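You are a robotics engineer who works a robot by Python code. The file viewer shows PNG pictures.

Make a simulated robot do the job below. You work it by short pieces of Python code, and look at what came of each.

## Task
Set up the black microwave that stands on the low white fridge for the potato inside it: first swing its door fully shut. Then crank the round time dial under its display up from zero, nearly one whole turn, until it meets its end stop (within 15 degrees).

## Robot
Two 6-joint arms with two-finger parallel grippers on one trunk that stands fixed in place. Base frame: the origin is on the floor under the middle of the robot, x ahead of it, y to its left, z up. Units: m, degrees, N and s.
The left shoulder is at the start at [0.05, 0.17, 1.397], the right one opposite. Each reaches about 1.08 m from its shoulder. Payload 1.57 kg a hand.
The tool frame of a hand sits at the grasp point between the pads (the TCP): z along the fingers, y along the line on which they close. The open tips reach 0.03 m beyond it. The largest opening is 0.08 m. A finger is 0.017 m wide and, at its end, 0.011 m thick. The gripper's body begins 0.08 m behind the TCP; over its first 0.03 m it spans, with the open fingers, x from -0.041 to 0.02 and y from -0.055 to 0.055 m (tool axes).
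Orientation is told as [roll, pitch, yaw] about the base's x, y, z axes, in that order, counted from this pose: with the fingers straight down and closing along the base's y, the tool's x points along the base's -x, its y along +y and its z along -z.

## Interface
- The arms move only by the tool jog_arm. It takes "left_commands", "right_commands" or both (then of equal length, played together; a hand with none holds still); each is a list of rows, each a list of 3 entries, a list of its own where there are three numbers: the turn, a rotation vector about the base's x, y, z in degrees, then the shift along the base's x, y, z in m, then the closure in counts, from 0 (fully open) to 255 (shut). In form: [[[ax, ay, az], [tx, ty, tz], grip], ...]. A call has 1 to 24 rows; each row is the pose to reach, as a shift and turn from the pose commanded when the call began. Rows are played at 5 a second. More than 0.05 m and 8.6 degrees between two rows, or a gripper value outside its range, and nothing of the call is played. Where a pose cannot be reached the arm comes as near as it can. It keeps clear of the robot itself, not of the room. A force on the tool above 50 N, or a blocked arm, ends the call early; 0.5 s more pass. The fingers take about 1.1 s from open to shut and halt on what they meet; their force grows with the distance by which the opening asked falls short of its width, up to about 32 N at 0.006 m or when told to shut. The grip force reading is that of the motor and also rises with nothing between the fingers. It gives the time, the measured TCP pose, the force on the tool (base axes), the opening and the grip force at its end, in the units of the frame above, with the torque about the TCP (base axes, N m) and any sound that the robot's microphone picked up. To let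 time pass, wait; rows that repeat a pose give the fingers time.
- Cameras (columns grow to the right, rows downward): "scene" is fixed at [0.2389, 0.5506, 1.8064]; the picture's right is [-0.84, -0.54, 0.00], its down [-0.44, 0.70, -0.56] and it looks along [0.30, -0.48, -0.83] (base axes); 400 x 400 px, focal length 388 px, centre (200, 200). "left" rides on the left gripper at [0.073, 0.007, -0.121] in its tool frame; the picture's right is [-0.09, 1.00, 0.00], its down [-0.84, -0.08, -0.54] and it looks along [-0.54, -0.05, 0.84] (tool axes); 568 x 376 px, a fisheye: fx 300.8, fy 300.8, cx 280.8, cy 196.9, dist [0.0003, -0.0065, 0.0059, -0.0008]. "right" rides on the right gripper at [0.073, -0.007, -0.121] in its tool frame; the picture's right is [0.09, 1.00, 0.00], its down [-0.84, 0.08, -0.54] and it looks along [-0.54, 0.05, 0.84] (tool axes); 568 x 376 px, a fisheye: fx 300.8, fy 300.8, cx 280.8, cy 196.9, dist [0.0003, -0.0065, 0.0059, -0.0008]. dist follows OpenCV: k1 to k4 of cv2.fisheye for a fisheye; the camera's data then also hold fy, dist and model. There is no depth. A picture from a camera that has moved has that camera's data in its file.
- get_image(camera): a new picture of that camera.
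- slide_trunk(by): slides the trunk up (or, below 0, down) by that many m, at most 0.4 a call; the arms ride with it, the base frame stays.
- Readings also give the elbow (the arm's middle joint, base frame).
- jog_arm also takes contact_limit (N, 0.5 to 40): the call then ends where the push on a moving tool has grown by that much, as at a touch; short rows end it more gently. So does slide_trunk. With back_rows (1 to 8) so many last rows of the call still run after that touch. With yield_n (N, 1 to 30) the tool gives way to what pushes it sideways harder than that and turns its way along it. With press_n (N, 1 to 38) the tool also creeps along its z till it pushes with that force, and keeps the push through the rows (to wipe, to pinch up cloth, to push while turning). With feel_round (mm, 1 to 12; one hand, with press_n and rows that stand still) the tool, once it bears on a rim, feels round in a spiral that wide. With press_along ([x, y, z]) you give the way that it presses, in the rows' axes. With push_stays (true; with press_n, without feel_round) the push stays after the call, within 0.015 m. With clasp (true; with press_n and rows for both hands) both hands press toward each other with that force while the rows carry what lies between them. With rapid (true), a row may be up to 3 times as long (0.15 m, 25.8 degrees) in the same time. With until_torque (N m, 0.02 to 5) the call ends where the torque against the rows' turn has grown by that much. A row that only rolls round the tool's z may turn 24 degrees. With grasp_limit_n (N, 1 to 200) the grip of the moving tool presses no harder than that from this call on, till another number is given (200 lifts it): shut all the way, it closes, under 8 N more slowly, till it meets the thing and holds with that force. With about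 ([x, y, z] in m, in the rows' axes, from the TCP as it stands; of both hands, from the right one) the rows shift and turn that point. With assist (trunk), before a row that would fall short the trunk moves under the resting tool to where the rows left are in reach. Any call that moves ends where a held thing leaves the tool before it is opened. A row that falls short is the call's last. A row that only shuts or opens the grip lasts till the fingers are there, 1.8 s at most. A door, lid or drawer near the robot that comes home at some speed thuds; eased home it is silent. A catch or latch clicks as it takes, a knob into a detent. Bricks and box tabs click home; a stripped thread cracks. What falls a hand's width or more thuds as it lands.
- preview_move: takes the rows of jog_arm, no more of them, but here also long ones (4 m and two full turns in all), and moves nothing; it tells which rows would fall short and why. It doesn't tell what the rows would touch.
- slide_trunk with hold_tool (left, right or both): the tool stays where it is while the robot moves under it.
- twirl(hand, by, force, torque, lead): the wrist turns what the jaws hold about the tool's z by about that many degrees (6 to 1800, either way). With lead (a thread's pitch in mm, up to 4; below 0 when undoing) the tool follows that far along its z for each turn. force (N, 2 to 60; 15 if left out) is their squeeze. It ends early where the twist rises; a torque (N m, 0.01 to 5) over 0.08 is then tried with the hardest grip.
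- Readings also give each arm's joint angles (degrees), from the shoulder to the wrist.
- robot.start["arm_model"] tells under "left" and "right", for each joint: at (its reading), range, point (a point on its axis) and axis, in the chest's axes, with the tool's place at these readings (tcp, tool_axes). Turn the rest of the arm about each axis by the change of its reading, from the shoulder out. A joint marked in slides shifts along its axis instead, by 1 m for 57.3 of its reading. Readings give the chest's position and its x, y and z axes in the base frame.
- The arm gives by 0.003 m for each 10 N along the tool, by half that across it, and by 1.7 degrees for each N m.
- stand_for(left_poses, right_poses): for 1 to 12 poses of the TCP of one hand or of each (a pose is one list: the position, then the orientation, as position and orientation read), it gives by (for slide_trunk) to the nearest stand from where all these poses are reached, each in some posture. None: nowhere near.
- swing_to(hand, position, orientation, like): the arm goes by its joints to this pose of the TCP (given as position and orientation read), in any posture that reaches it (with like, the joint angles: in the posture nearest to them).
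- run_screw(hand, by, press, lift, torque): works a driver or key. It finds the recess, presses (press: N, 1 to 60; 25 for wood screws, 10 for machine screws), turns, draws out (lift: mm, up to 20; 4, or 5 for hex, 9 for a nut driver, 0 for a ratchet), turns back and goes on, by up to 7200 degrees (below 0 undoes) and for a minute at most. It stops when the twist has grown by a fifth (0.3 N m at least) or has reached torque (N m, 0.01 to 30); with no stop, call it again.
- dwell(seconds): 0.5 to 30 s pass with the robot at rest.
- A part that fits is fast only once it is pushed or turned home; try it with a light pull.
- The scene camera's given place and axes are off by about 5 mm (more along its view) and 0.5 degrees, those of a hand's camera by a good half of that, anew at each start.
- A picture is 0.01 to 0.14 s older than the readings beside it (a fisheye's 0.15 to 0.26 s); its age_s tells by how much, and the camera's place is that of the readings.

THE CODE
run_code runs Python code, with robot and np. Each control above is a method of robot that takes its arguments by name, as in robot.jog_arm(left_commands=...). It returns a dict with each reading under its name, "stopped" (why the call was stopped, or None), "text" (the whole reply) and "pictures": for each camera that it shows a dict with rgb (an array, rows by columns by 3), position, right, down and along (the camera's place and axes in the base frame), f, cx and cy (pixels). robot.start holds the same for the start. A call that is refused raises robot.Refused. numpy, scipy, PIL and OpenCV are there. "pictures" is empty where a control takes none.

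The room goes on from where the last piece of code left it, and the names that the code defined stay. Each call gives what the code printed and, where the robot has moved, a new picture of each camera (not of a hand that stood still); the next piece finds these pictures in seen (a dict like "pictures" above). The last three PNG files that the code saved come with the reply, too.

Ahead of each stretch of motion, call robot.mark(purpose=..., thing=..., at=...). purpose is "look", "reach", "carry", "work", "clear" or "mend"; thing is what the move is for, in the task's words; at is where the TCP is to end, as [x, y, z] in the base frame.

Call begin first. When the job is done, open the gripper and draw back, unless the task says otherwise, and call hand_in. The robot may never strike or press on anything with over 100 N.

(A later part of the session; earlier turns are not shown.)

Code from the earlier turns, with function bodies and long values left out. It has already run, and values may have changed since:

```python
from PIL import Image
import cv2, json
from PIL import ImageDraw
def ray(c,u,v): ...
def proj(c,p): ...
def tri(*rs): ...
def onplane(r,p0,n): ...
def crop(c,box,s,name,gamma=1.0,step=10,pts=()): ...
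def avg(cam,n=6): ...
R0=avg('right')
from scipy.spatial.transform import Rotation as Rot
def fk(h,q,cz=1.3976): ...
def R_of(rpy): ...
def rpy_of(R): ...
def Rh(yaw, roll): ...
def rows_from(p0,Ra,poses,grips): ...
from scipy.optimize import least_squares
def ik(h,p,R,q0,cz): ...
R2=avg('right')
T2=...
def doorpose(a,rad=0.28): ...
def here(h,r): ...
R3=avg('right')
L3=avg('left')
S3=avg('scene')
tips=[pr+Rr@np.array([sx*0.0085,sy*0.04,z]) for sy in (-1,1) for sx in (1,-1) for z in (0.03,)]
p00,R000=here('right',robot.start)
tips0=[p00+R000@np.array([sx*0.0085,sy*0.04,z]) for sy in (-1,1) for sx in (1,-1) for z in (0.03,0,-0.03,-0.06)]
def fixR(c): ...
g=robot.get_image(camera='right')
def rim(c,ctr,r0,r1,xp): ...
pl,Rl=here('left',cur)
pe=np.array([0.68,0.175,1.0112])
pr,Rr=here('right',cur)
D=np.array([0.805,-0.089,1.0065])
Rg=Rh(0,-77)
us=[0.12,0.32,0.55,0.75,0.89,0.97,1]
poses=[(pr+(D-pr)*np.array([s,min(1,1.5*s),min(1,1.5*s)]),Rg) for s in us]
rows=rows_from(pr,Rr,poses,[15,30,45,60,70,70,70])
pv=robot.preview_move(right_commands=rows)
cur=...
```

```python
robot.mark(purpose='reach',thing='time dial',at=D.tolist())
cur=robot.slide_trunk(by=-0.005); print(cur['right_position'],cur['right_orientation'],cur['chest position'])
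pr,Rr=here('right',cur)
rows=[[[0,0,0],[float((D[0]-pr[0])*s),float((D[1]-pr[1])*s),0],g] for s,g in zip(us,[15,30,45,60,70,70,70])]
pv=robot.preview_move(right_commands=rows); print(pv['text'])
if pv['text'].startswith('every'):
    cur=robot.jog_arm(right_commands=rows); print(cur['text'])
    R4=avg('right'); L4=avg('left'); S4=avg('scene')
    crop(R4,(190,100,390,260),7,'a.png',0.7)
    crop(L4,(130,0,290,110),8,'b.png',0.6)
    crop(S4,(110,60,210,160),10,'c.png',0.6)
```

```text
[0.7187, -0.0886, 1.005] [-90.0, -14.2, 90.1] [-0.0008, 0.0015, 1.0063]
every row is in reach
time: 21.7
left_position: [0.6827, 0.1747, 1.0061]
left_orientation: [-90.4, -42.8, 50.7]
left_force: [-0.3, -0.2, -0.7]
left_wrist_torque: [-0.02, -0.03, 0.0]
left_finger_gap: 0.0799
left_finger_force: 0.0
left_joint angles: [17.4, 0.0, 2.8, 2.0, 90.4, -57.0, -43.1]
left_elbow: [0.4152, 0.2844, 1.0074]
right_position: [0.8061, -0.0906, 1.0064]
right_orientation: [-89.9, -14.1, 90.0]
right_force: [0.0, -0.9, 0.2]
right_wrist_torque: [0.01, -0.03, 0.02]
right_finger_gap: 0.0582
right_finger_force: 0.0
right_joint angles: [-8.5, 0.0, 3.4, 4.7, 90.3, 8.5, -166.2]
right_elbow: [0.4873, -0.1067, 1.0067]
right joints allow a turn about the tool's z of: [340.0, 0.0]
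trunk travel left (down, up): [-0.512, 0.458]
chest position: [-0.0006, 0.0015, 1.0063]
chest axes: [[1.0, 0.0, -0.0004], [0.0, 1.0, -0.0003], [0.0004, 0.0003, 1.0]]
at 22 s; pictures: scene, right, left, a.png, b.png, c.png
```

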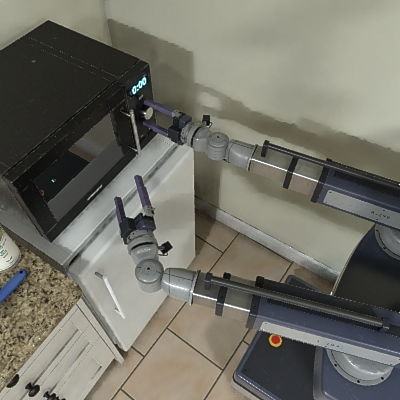

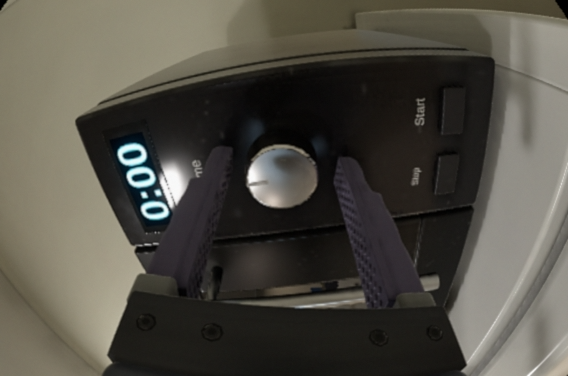

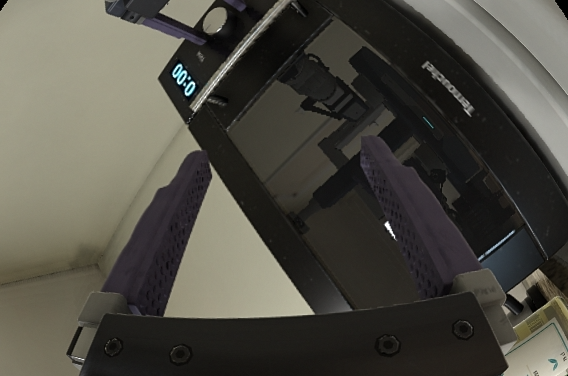

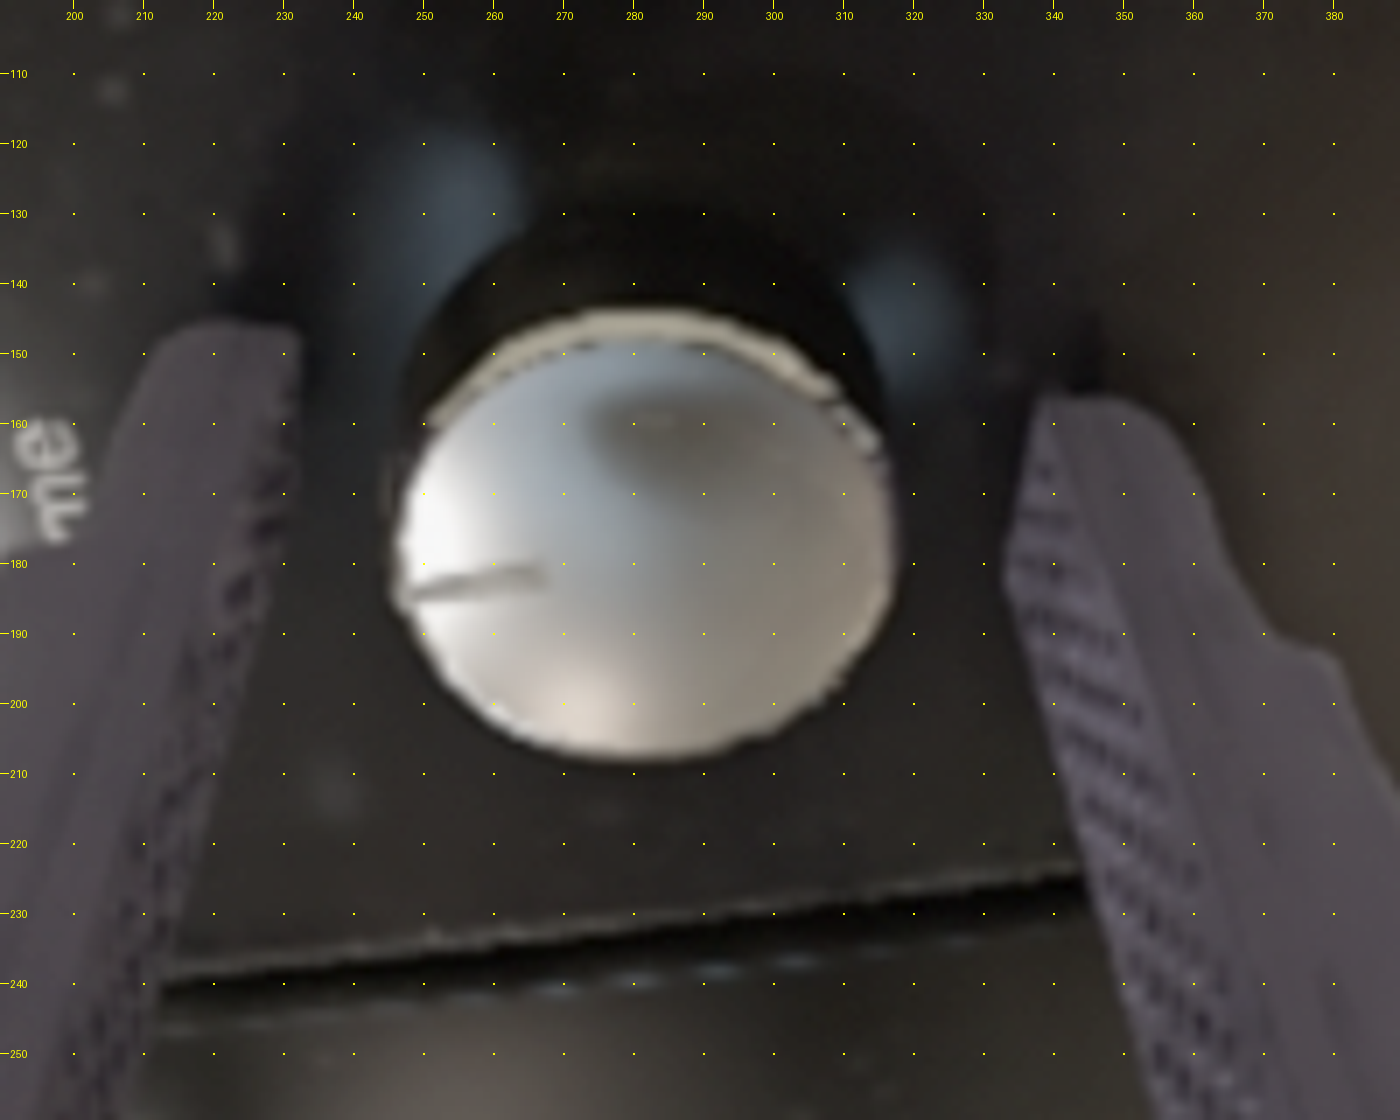

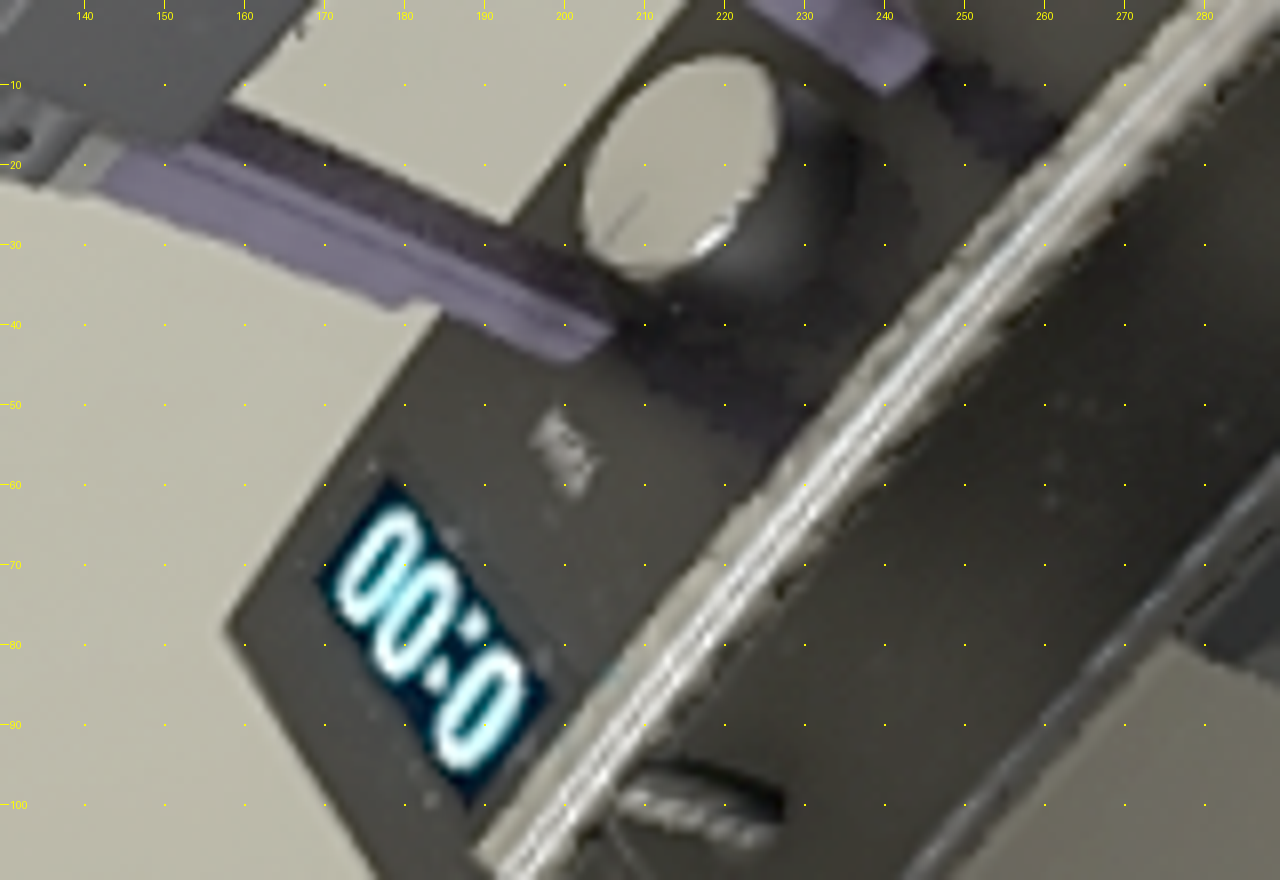

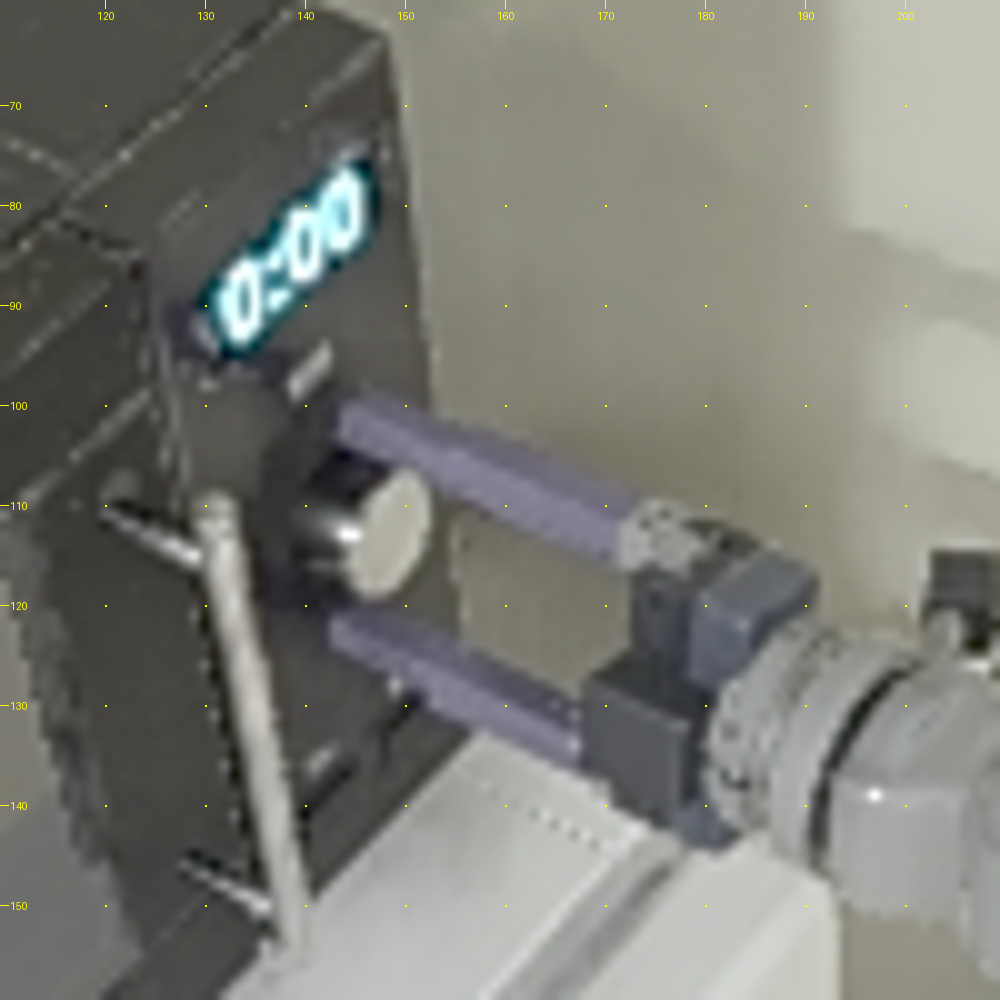

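```python
pr,Rr=here('right',cur)
print('cam in tool',Rr.T@(R4['position']-pr))
for xp in (0.817,0.820,0.823,0.826):
    c=onplane(ray(fixR(R4),281.6,178.5),[xp,0,0],[1,0,0])
    print(xp,c,Rr.T@(c-pr),rim(R4,(281.7,176.5),27,41,xp),rim(R3,(288,122.5),19,30,xp))
# finger-tip mid point and dial face, both from the same two cameras
for nm,c,face,t1,t2 in [('S',S4,(148.2,112.7),(144.3,103.3),(144.3,121.5))]:
    f=tri(ray(c,*face),ray(fixR(R4),281.6,178.5)); 
    a=tri(ray(c,*t1),ray(fixR(R4),232,160)); b=tri(ray(c,*t2),ray(fixR(R4),335.3,169))
    print(f,a,b,f[0]-(a[0]+b[0])/2)
print(tri(ray(L4,214.5,20.5),ray(fixR(R4),281.6,178.5)),tri(ray(L4,206,40.5),ray(fixR(R4),231.5,172)),tri(ray(L4,240,11.5),ray(fixR(R4),333,182)),tri(ray(L4,200,56),ray(fixR(R4),199,175)))
```

```text
cam in tool [ 0.0729 -0.0059 -0.1213]
0.817 [ 0.817 -0.092  1.006] [0.0015 0.0001 0.0109] [-0.0925  1.0059  0.0181] [-0.0901  1.0071  0.0187]
0.82 [ 0.82   -0.0904  1.0062] [-0.0001  0.0002  0.0139] [-0.0909  1.0062  0.0185] [-0.0891  1.0072  0.0189]
0.823 [ 0.823  -0.0888  1.0065] [-0.0018  0.0004  0.0169] [-0.0893  1.0064  0.0189] [-0.0881  1.0072  0.0192]
0.826 [ 0.826  -0.0872  1.0067] [-0.0034  0.0005  0.0199] [-0.0877  1.0067  0.0193] [-0.0871  1.0073  0.0194]
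(array([ 0.8269, -0.0883,  1.0082]), [0.0020960192929283363, 0.0020960192929284664]) (array([ 0.8423, -0.095 ,  1.0346]), [1.737699729048314e-05, 1.7376997290462656e-05]) (array([ 0.8402, -0.0807,  0.9756]), [0.00040113580272257114, 0.000401135802722388]) [-0.0143 -0.0004  0.0031]
(array([ 0.8183, -0.0915,  1.0047]), [0.0013414531674181163, 0.001341453167417655]) (array([ 0.8304, -0.0932,  1.0332]), [0.0003138837462351124, 0.00031388374623500753]) (array([ 0.8307, -0.0783,  0.9766]), [0.002321786538668038, 0.0023217865386678015]) (array([ 0.8376, -0.0909,  1.0555]), [0.00030301891410874844, 0.0003030189141088169])
at 22 s; pictures: none, as the robot has not moved
```

```python
def brief(r):
    print('\n'.join(l for l in r['text'].split('\n') if not l.startswith(('left','chest','trunk','right_elbow'))))
angs=np.cumsum([3,6,9,12,15,18,20,20,20,20,20,20,20,20,18,16,13])
turn=[[[float(a),0,0],[0,0,0],255] for a in angs]
pv=robot.preview_move(right_commands=turn+[[[float(a),0,0],[0,0,0],255] for a in (290,310,330,336)]); print(pv['text'],angs[-1])
if pv['text'].startswith('every'):
    robot.mark(purpose='work',thing='time dial',at=[0.806,-0.09,1.0064])
    cur=robot.jog_arm(right_commands=[[[0,0,0],[0.0005,0.0006,0],255]],grasp_limit_n=15); brief(cur)
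    if np.linalg.norm(cur['right_force'])<8 and 0.03<cur['right_finger_gap']<0.045:
        R5=avg('right',3); g5=cur
        cur=robot.jog_arm(right_commands=turn,until_torque=0.22); brief(cur)
```

```text
every row is in reach 270
time: 23.2
right_position: [0.8059, -0.0908, 1.0081]
right_orientation: [-90.3, -14.1, 89.8]
right_force: [1.9, -1.1, 7.9]
right_wrist_torque: [-0.04, -0.06, 0.0]
right_finger_gap: 0.0405
right_finger_force: 12.6
right_joint angles: [-8.6, 0.0, 3.4, 4.7, 88.9, 8.9, -164.8]
right joints allow a turn about the tool's z of: [340.0, 0.0]
at 23 s; pictures: scene, right
```

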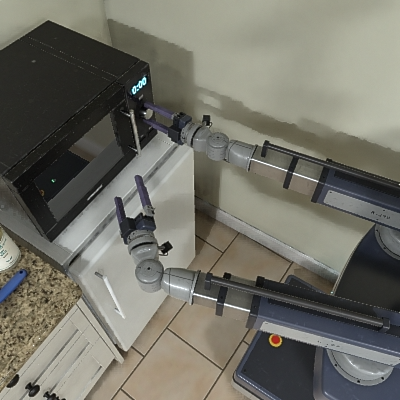

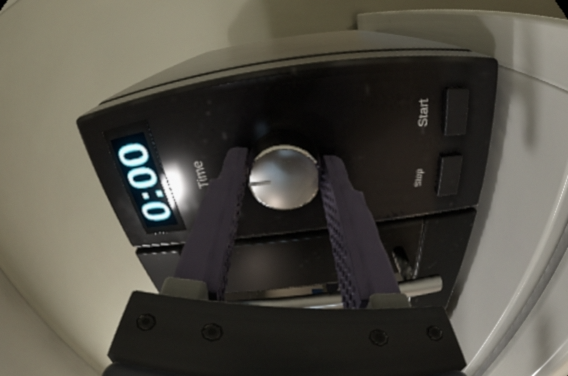

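```python
R5=avg('right'); L5=avg('left'); S5=avg('scene')
crop(R5,(210,110,360,240),9,'a.png',0.5)
crop(L5,(170,0,270,70),12,'b.png',0.6)
crop(S5,(125,90,175,140),20,'c.png',0.6)
print(R5['position'],R4['position'],R5['along'],R4['along'])
```

```text
[ 0.6837 -0.1634  0.9948] [ 0.6848 -0.1628  0.9946] [0.8435 0.5303 0.0848] [0.8416 0.5341 0.0804]
at 23 s; pictures: a.png, b.png, c.png
```

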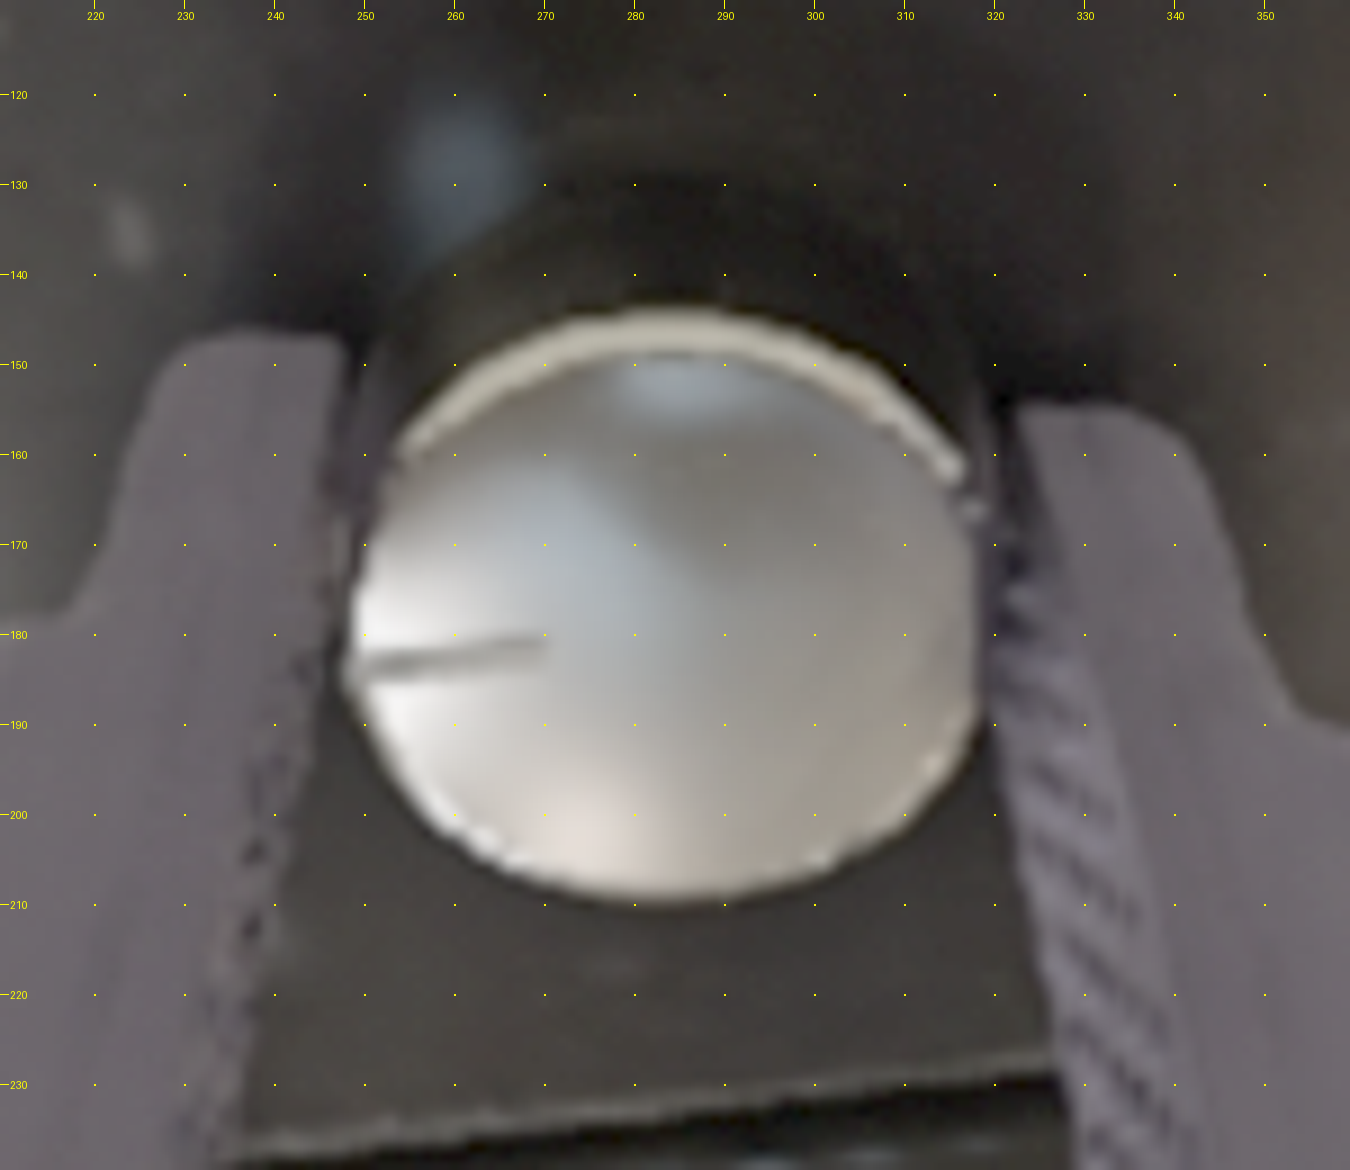

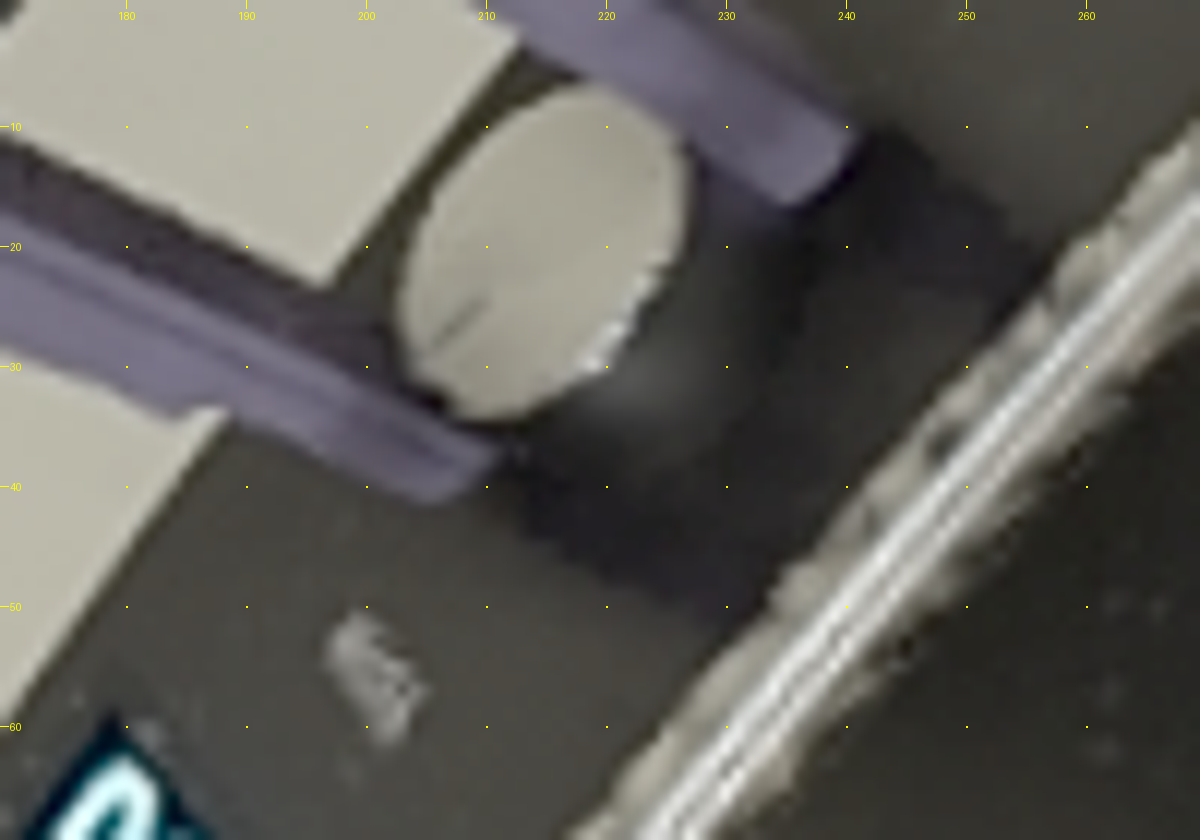

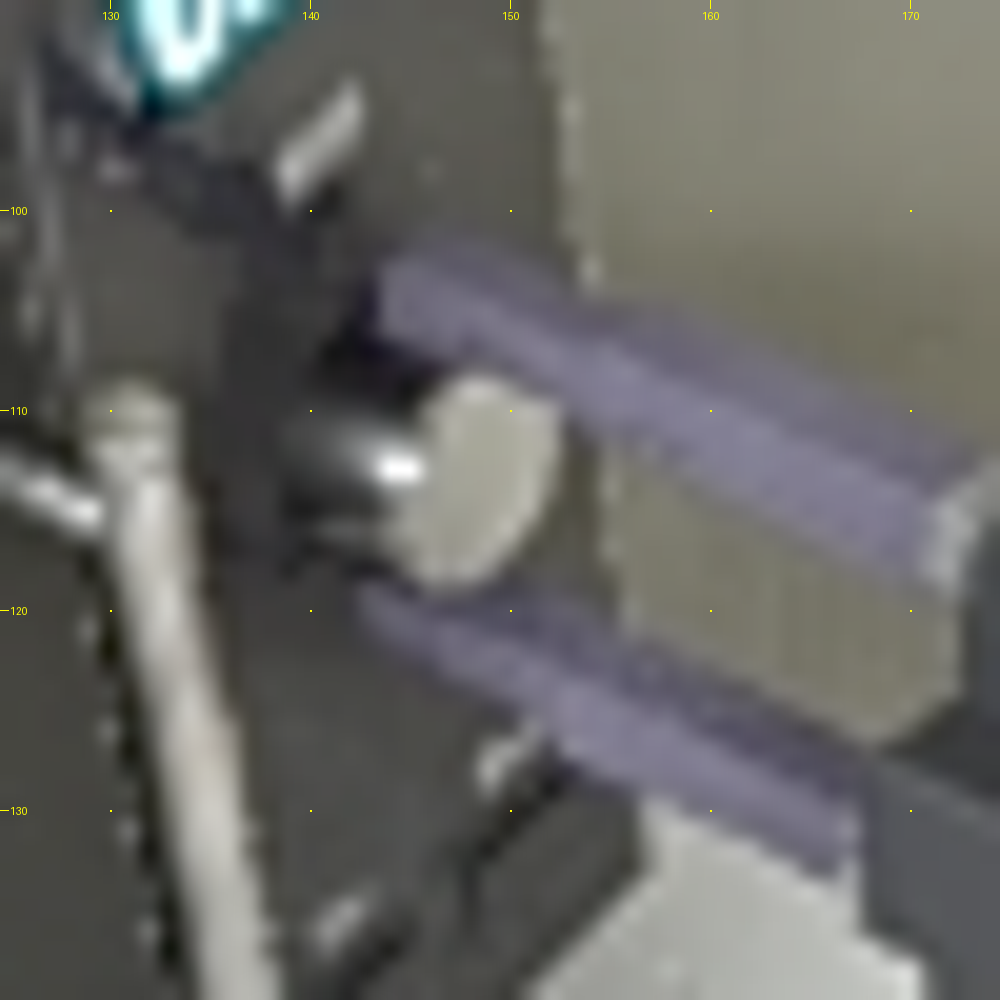

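```python
turn=[[[float(a),0,0],[0,float(0.0012*min(1,a/60)),float(0.0016*min(1,a/9))],255] for a in angs]
pv=robot.preview_move(right_commands=turn); print(pv['text'])
if pv['text'].startswith('every'):
    g5=cur
    robot.mark(purpose='work',thing='time dial',at=[0.806,-0.0888,1.008])
    cur=robot.jog_arm(right_commands=turn,until_torque=0.22); brief(cur)
```

```text
every row is in reach
time: 27.0
right_position: [0.8051, -0.0895, 1.0078]
right_orientation: [-92.4, 75.8, 87.5]
right_force: [-1.3, -1.5, 10.9]
right_wrist_torque: [0.0, -0.26, -0.18]
right_finger_gap: 0.0405
right_finger_force: 12.6
right_joint angles: [-8.7, 0.0, 3.5, 4.6, 86.4, 8.9, 107.8]
right joints allow a turn about the tool's z of: [60.0, -280.0]
heard: click, click, click, click
at 27 s; pictures: scene, right
```

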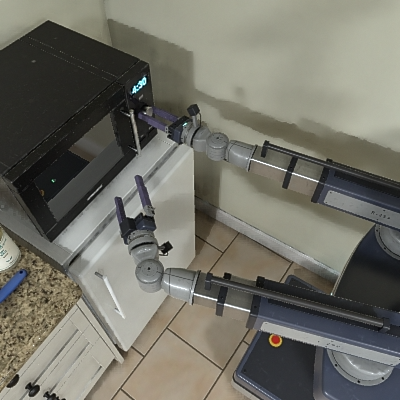

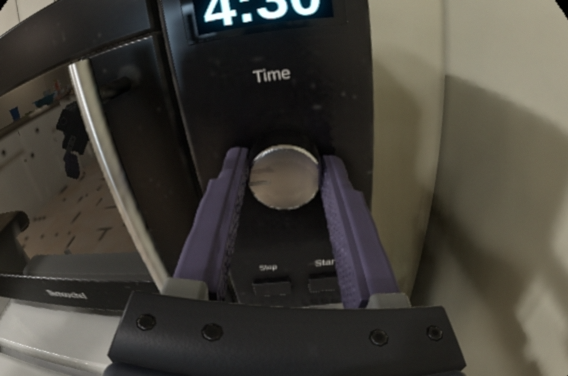

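```python
a2=np.cumsum([4,7,8,7,6,6,5,5,5,4,4,3,2])
turn=[[[float(a),0,0],[0,float(-0.0006*a/66),0],255] for a in a2]
pv=robot.preview_move(right_commands=turn); print(pv['text'],a2)
while not pv['text'].startswith('every') and len(turn)>9:
    turn=turn[:-1]; pv=robot.preview_move(right_commands=turn); print(len(turn),pv['text'])
if pv['text'].startswith('every'):
    cur=robot.jog_arm(right_commands=turn,until_torque=0.18); brief(cur)
    R6=avg('right'); L6=avg('left')
    crop(R6,(210,110,360,240),8,'a.png',0.8)
    crop(L6,(130,0,290,110),8,'b.png',0.6)
    print(Rot.from_matrix(here('right',cur)[1]@here('right',g5)[1].T).as_rotvec(degrees=True))
```

```text
every row is in reach [ 4 11 19 26 32 38 43 48 53 57 61 64 66]
time: 29.9
right_position: [0.8055, -0.0894, 1.0075]
right_orientation: [-90.4, 16.6, 89.6]
right_force: [-0.5, -0.8, 1.5]
right_wrist_torque: [-0.01, -0.13, -0.01]
right_finger_gap: 0.0404
right_finger_force: 14.5
right_joint angles: [-8.6, 0.0, 3.5, 4.5, 87.3, 8.8, 166.1]
right joints allow a turn about the tool's z of: [0.0, -340.0]
heard: click, click
stopped in row 12 (right hand): the torque grew by the amount asked; the commanded pose is now the measured one
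[-30.7001   0.0596  -0.193 ]
at 30 s; pictures: scene, right, a.png, b.png
```

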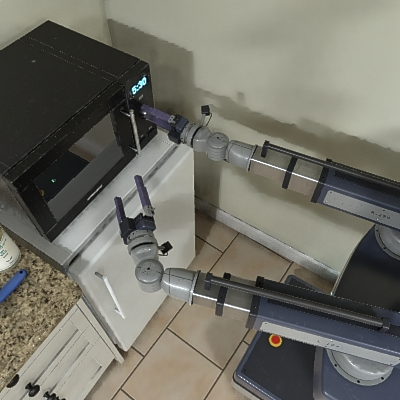

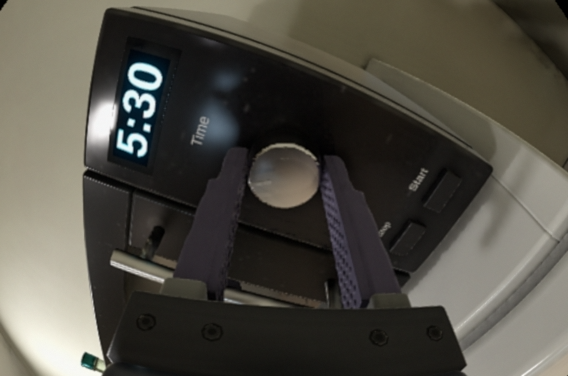

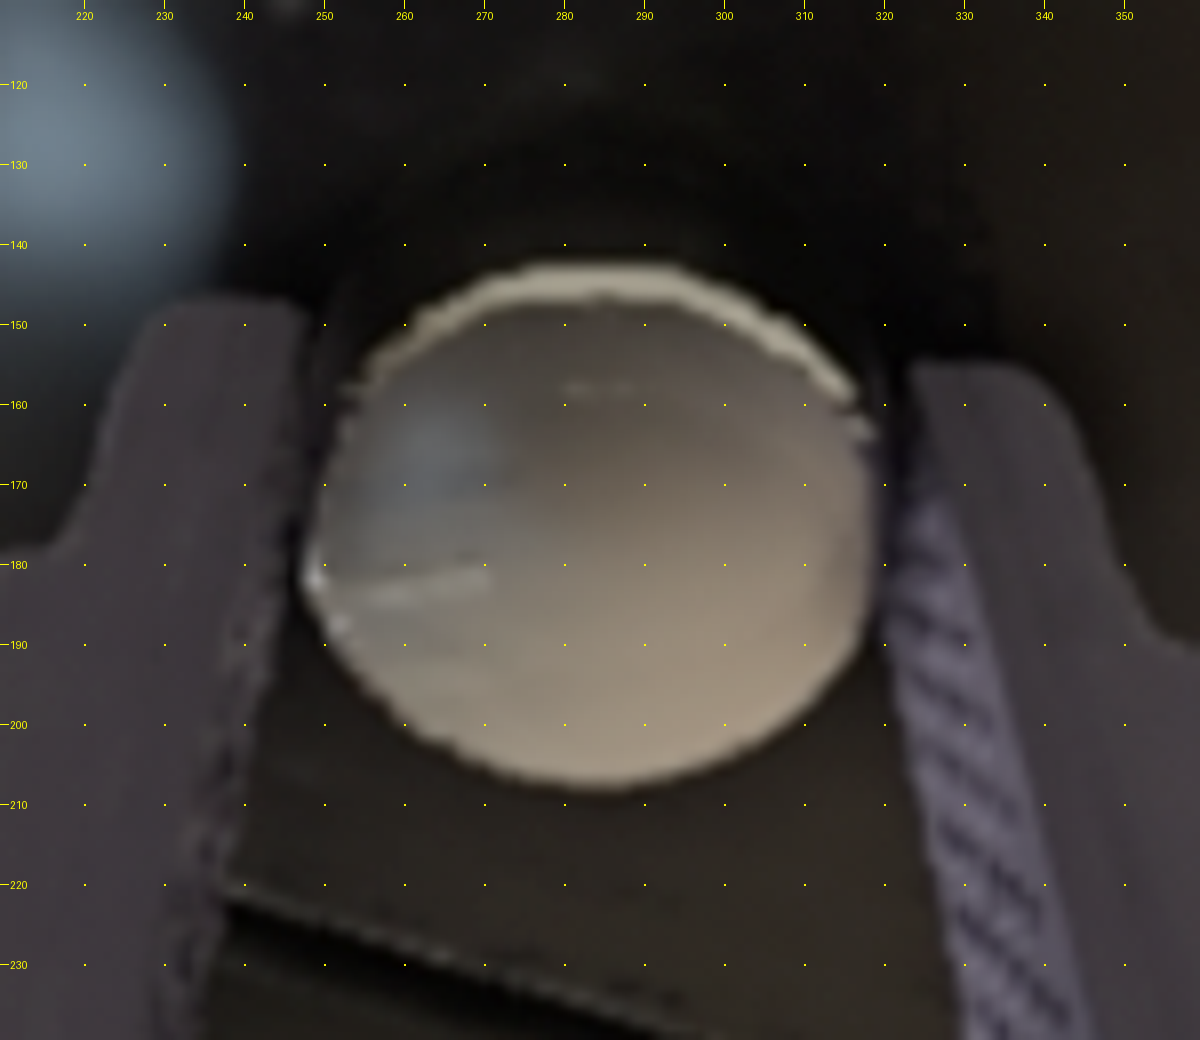

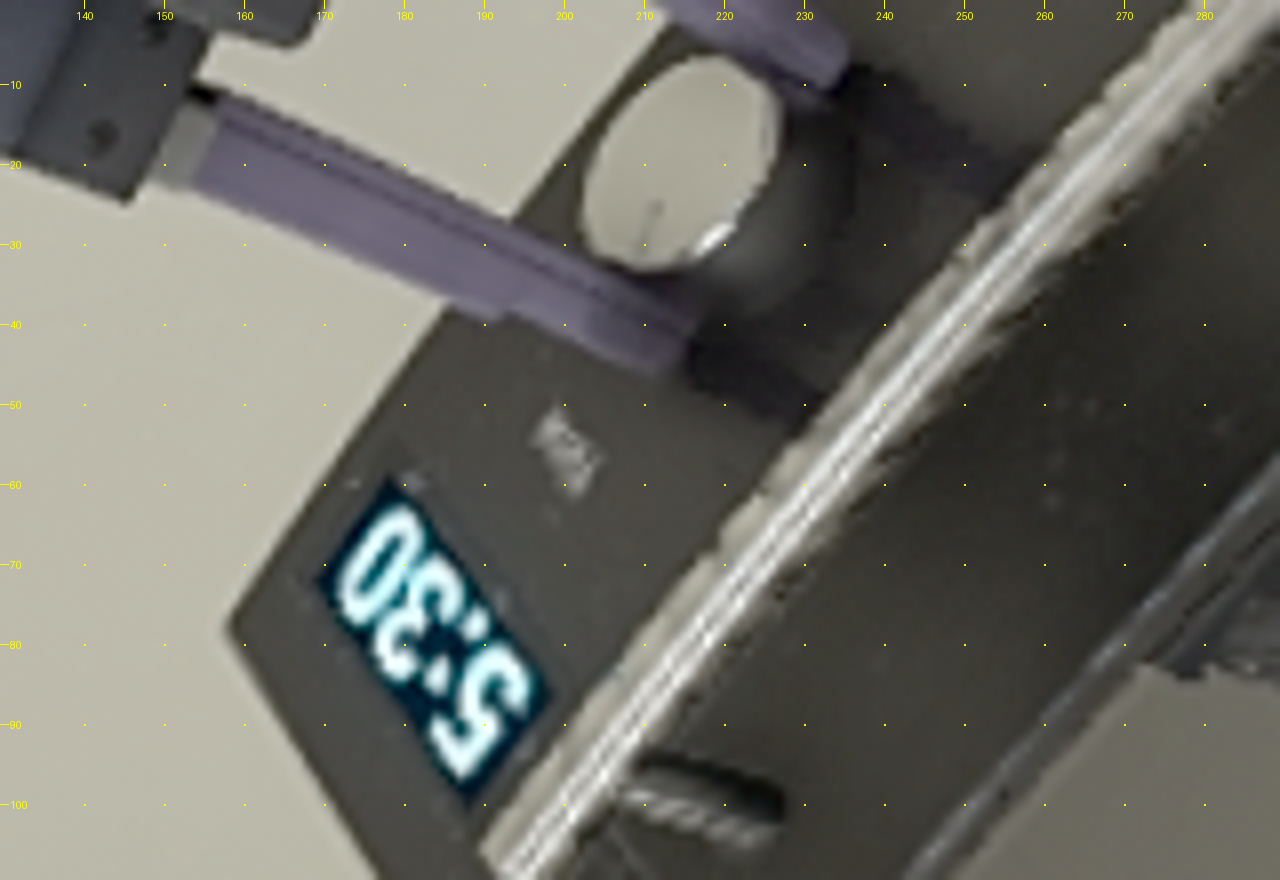

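```python
from scipy.ndimage import map_coordinates
def rect(c,ctr,n=500,half=0.028):
    p=onplane(ray(c,*ctr),[0.823,0,0],[1,0,0]); g=np.linspace(-half,half,100)
    uv=np.array([[proj(c,p+[0,-a,-b]) for a in g] for b in g]).astype(np.float32)
    uv=cv2.resize(uv,(n,n)); im=cv2.remap(c['rgb'],uv[...,0],uv[...,1],cv2.INTER_CUBIC)
    im=Image.fromarray(im); d=ImageDraw.Draw(im)
    for a in (0,345,330,315):
        A=np.radians(a); d.line([(n/2+190*np.sin(A),n/2-190*np.cos(A)),(n/2+235*np.sin(A),n/2-235*np.cos(A))],fill='red'); d.text((n/2+240*np.sin(A),n/2-245*np.cos(A)),str(a),fill='yellow')
    d.ellipse([n/2-2,n/2-2,n/2+2,n/2+2],fill='red')
    return np.array(im)
Image.fromarray(np.vstack([np.hstack([rect(R5,(283.7,179.5)),rect(R6,(283.7,177.5))]),np.hstack([rect(L5,(214.6,20.5)),rect(L6,(214.5,20))])])).save('a.png')
def pang(c,a,b):
    p=onplane(ray(c,*a),[0.823,0,0],[1,0,0]);q=onplane(ray(c,*b),[0.823,0,0],[1,0,0]);d=q-p
    return np.degrees(np.arctan2(-d[1],d[2]))%360
print(pang(R4,(281.6,178.5),(248,184.5)),pang(R5,(283.7,179),(250,184)),pang(R6,(283.7,177.5),(253,184.5)),pang(R6,(270,181),(253,184.5)))
```

```text
357.42540577239464 359.1328876311037 323.5831195954986 324.98823063224705
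at 30 s; pictures: a.png
```

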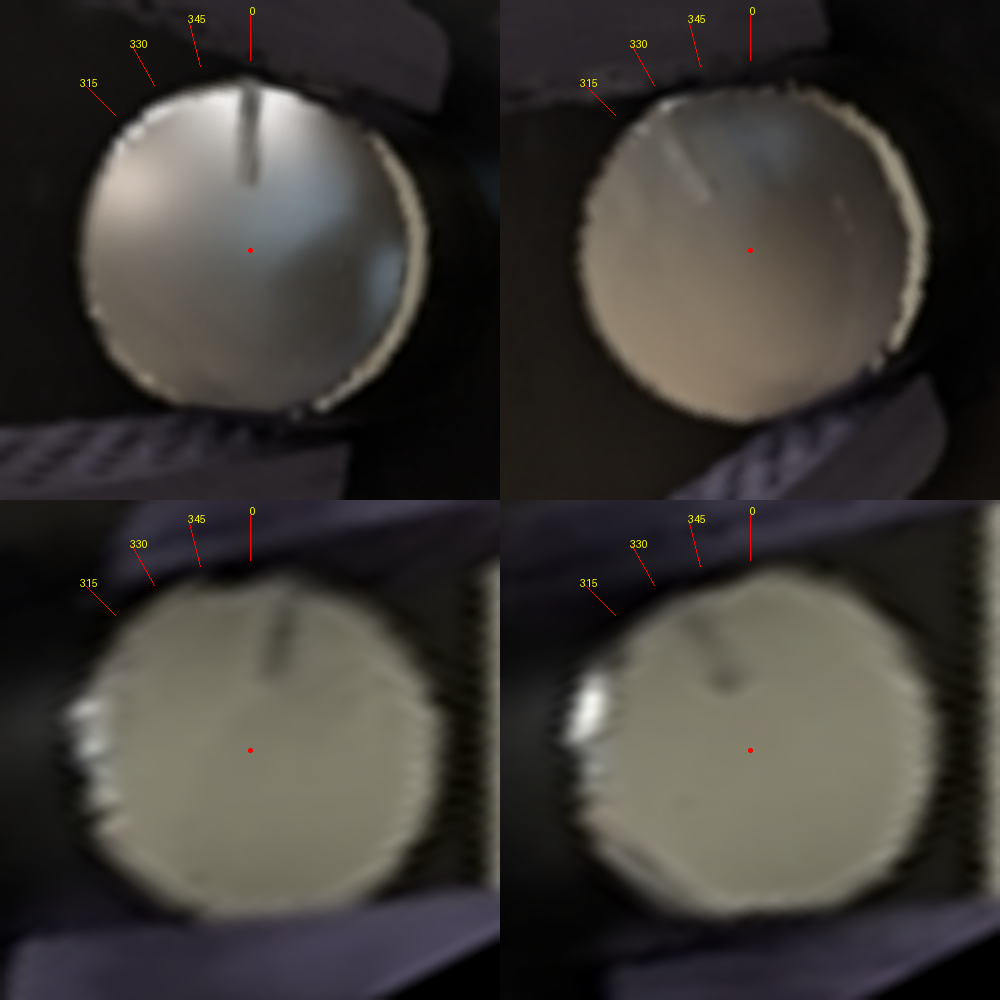

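```python
g6=cur
a3=[1.2,2.4,3.4,4.2,5,5.7,6.4,7.0,7.5,7.8]
turn=[[[float(a),0,0],[0,0,0],255] for a in a3]
pv=robot.preview_move(right_commands=turn); print(pv['text'])
if pv['text'].startswith('every'):
    cur=robot.jog_arm(right_commands=turn,until_torque=0.18); brief(cur)
    R7=avg('right'); L7=avg('left')
    print(Rot.from_matrix(here('right',cur)[1]@here('right',g5)[1].T).as_rotvec(degrees=True))
    Image.fromarray(np.vstack([np.hstack([rect(R6,(283.7,177.5)),rect(R7,(283.7,177.5))]),np.hstack([rect(L6,(214.5,20)),rect(L7,(214.5,20))])])).save('a.png')
```

```text
every row is in reach
time: 31.2
right_position: [0.8054, -0.0893, 1.0075]
right_orientation: [-90.5, 13.9, 89.5]
right_force: [-1.0, -1.3, 0.2]
right_wrist_torque: [-0.02, -0.01, -0.03]
right_finger_gap: 0.0404
right_finger_force: 14.1
right_joint angles: [-8.7, 0.0, 3.5, 4.5, 87.5, 9.0, 168.5]
right joints allow a turn about the tool's z of: [0.0, -340.0]
stopped in row 5 (right hand): the torque grew by the amount asked; the commanded pose is now the measured one
[-28.0007  -0.031   -0.2944]
at 31 s; pictures: scene, a.png
```

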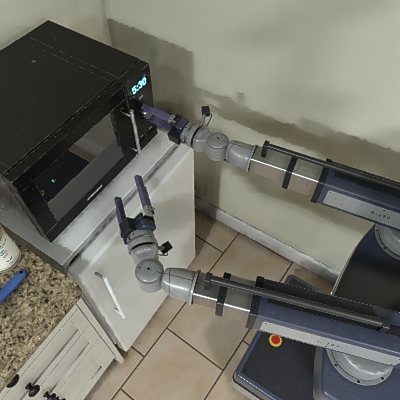

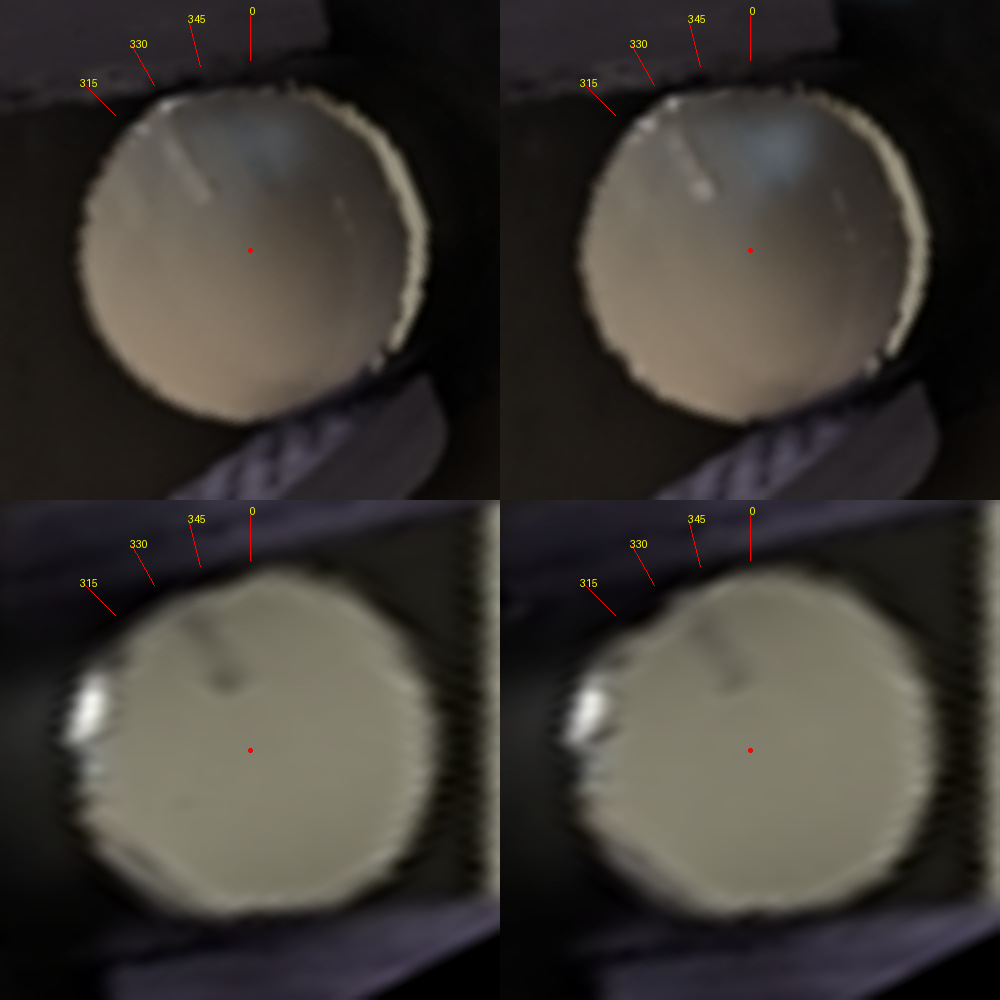

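```python
rows=[[[0,0,0],[0,0,0],85]]+[[[0,0,0],[-d,0,0],g] for d,g in zip((0.008,0.025,0.05,0.078,0.1,0.114,0.12),(65,45,25,5,0,0,0))]
pv=robot.preview_move(right_commands=rows); print(pv['text'])
if pv['text'].startswith('every'):
    robot.mark(purpose='clear',thing='time dial',at=[0.685,-0.089,1.0075])
    cur=robot.jog_arm(right_commands=rows); brief(cur)
    R8=avg('right'); S8=avg('scene'); L8=avg('left')
    uv=proj(fixR(R8),[0.823,-0.0888,1.0072]); print(uv)
    Image.fromarray(np.hstack([rect(R8,uv),rect(L8,(214.5,20))])).save('a.png')
    crop(S8,(0,40,210,260),5,'c.png',0.6)
```

```text
every row is in reach
time: 33.6
right_position: [0.6847, -0.0882, 1.0073]
right_orientation: [-90.5, 13.9, 89.5]
right_force: [-0.2, 0.0, 0.4]
right_wrist_torque: [0.0, 0.02, -0.03]
right_finger_gap: 0.0783
right_finger_force: 0.0
right_joint angles: [-11.3, 0.0, 0.2, 1.1, 88.2, 11.5, 167.8]
right joints allow a turn about the tool's z of: [0.0, -340.0]
[282.6544 111.1656]
at 34 s; pictures: scene, right, a.png, c.png
```

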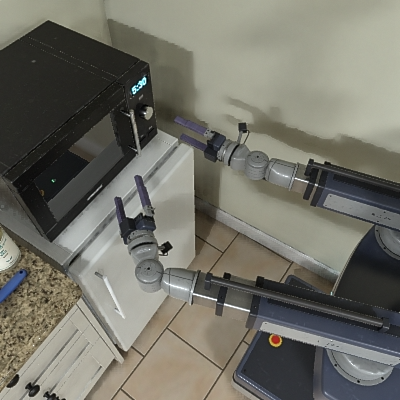

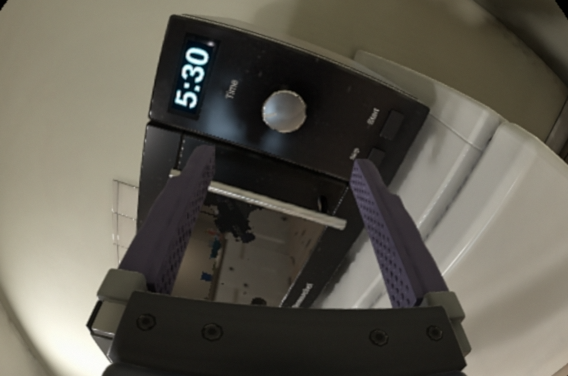

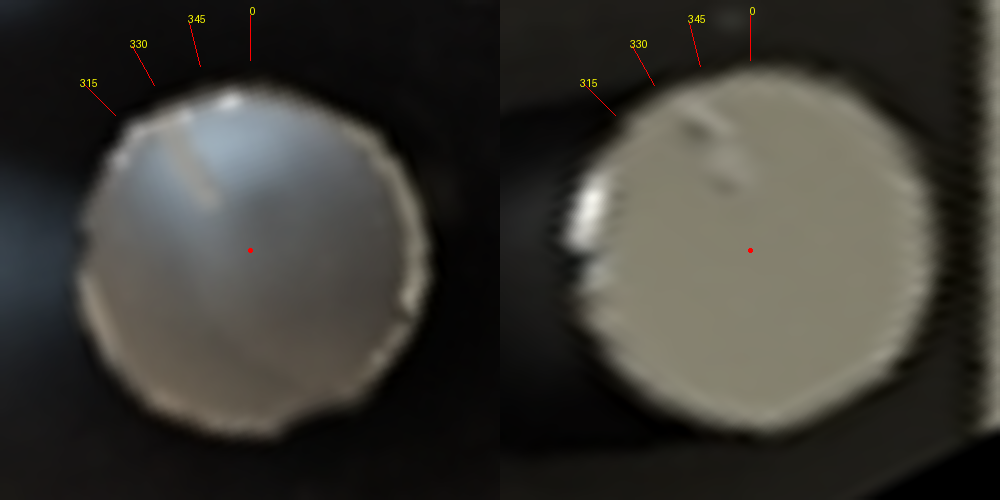

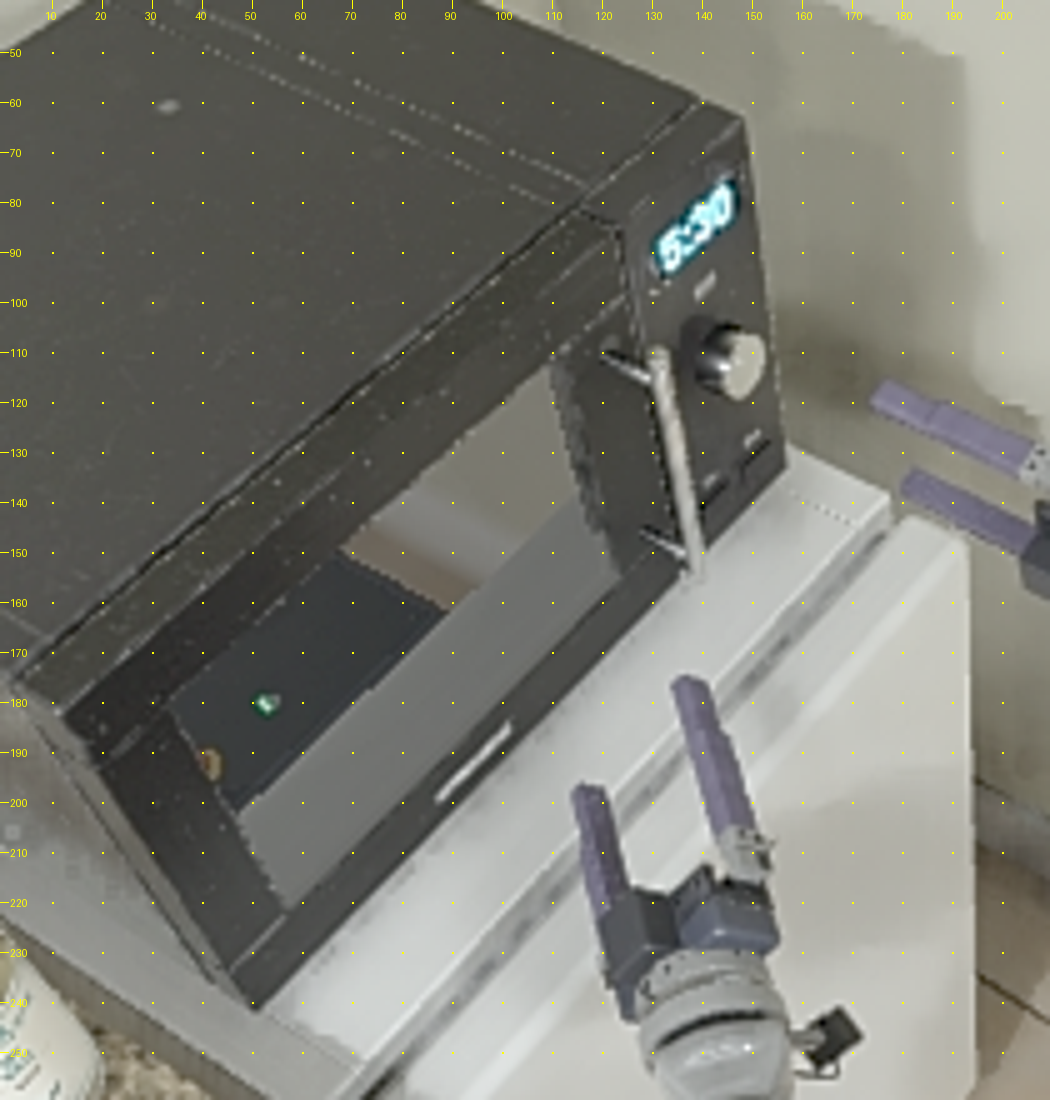

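Request:
hand_in()

```text
Handed in.
```

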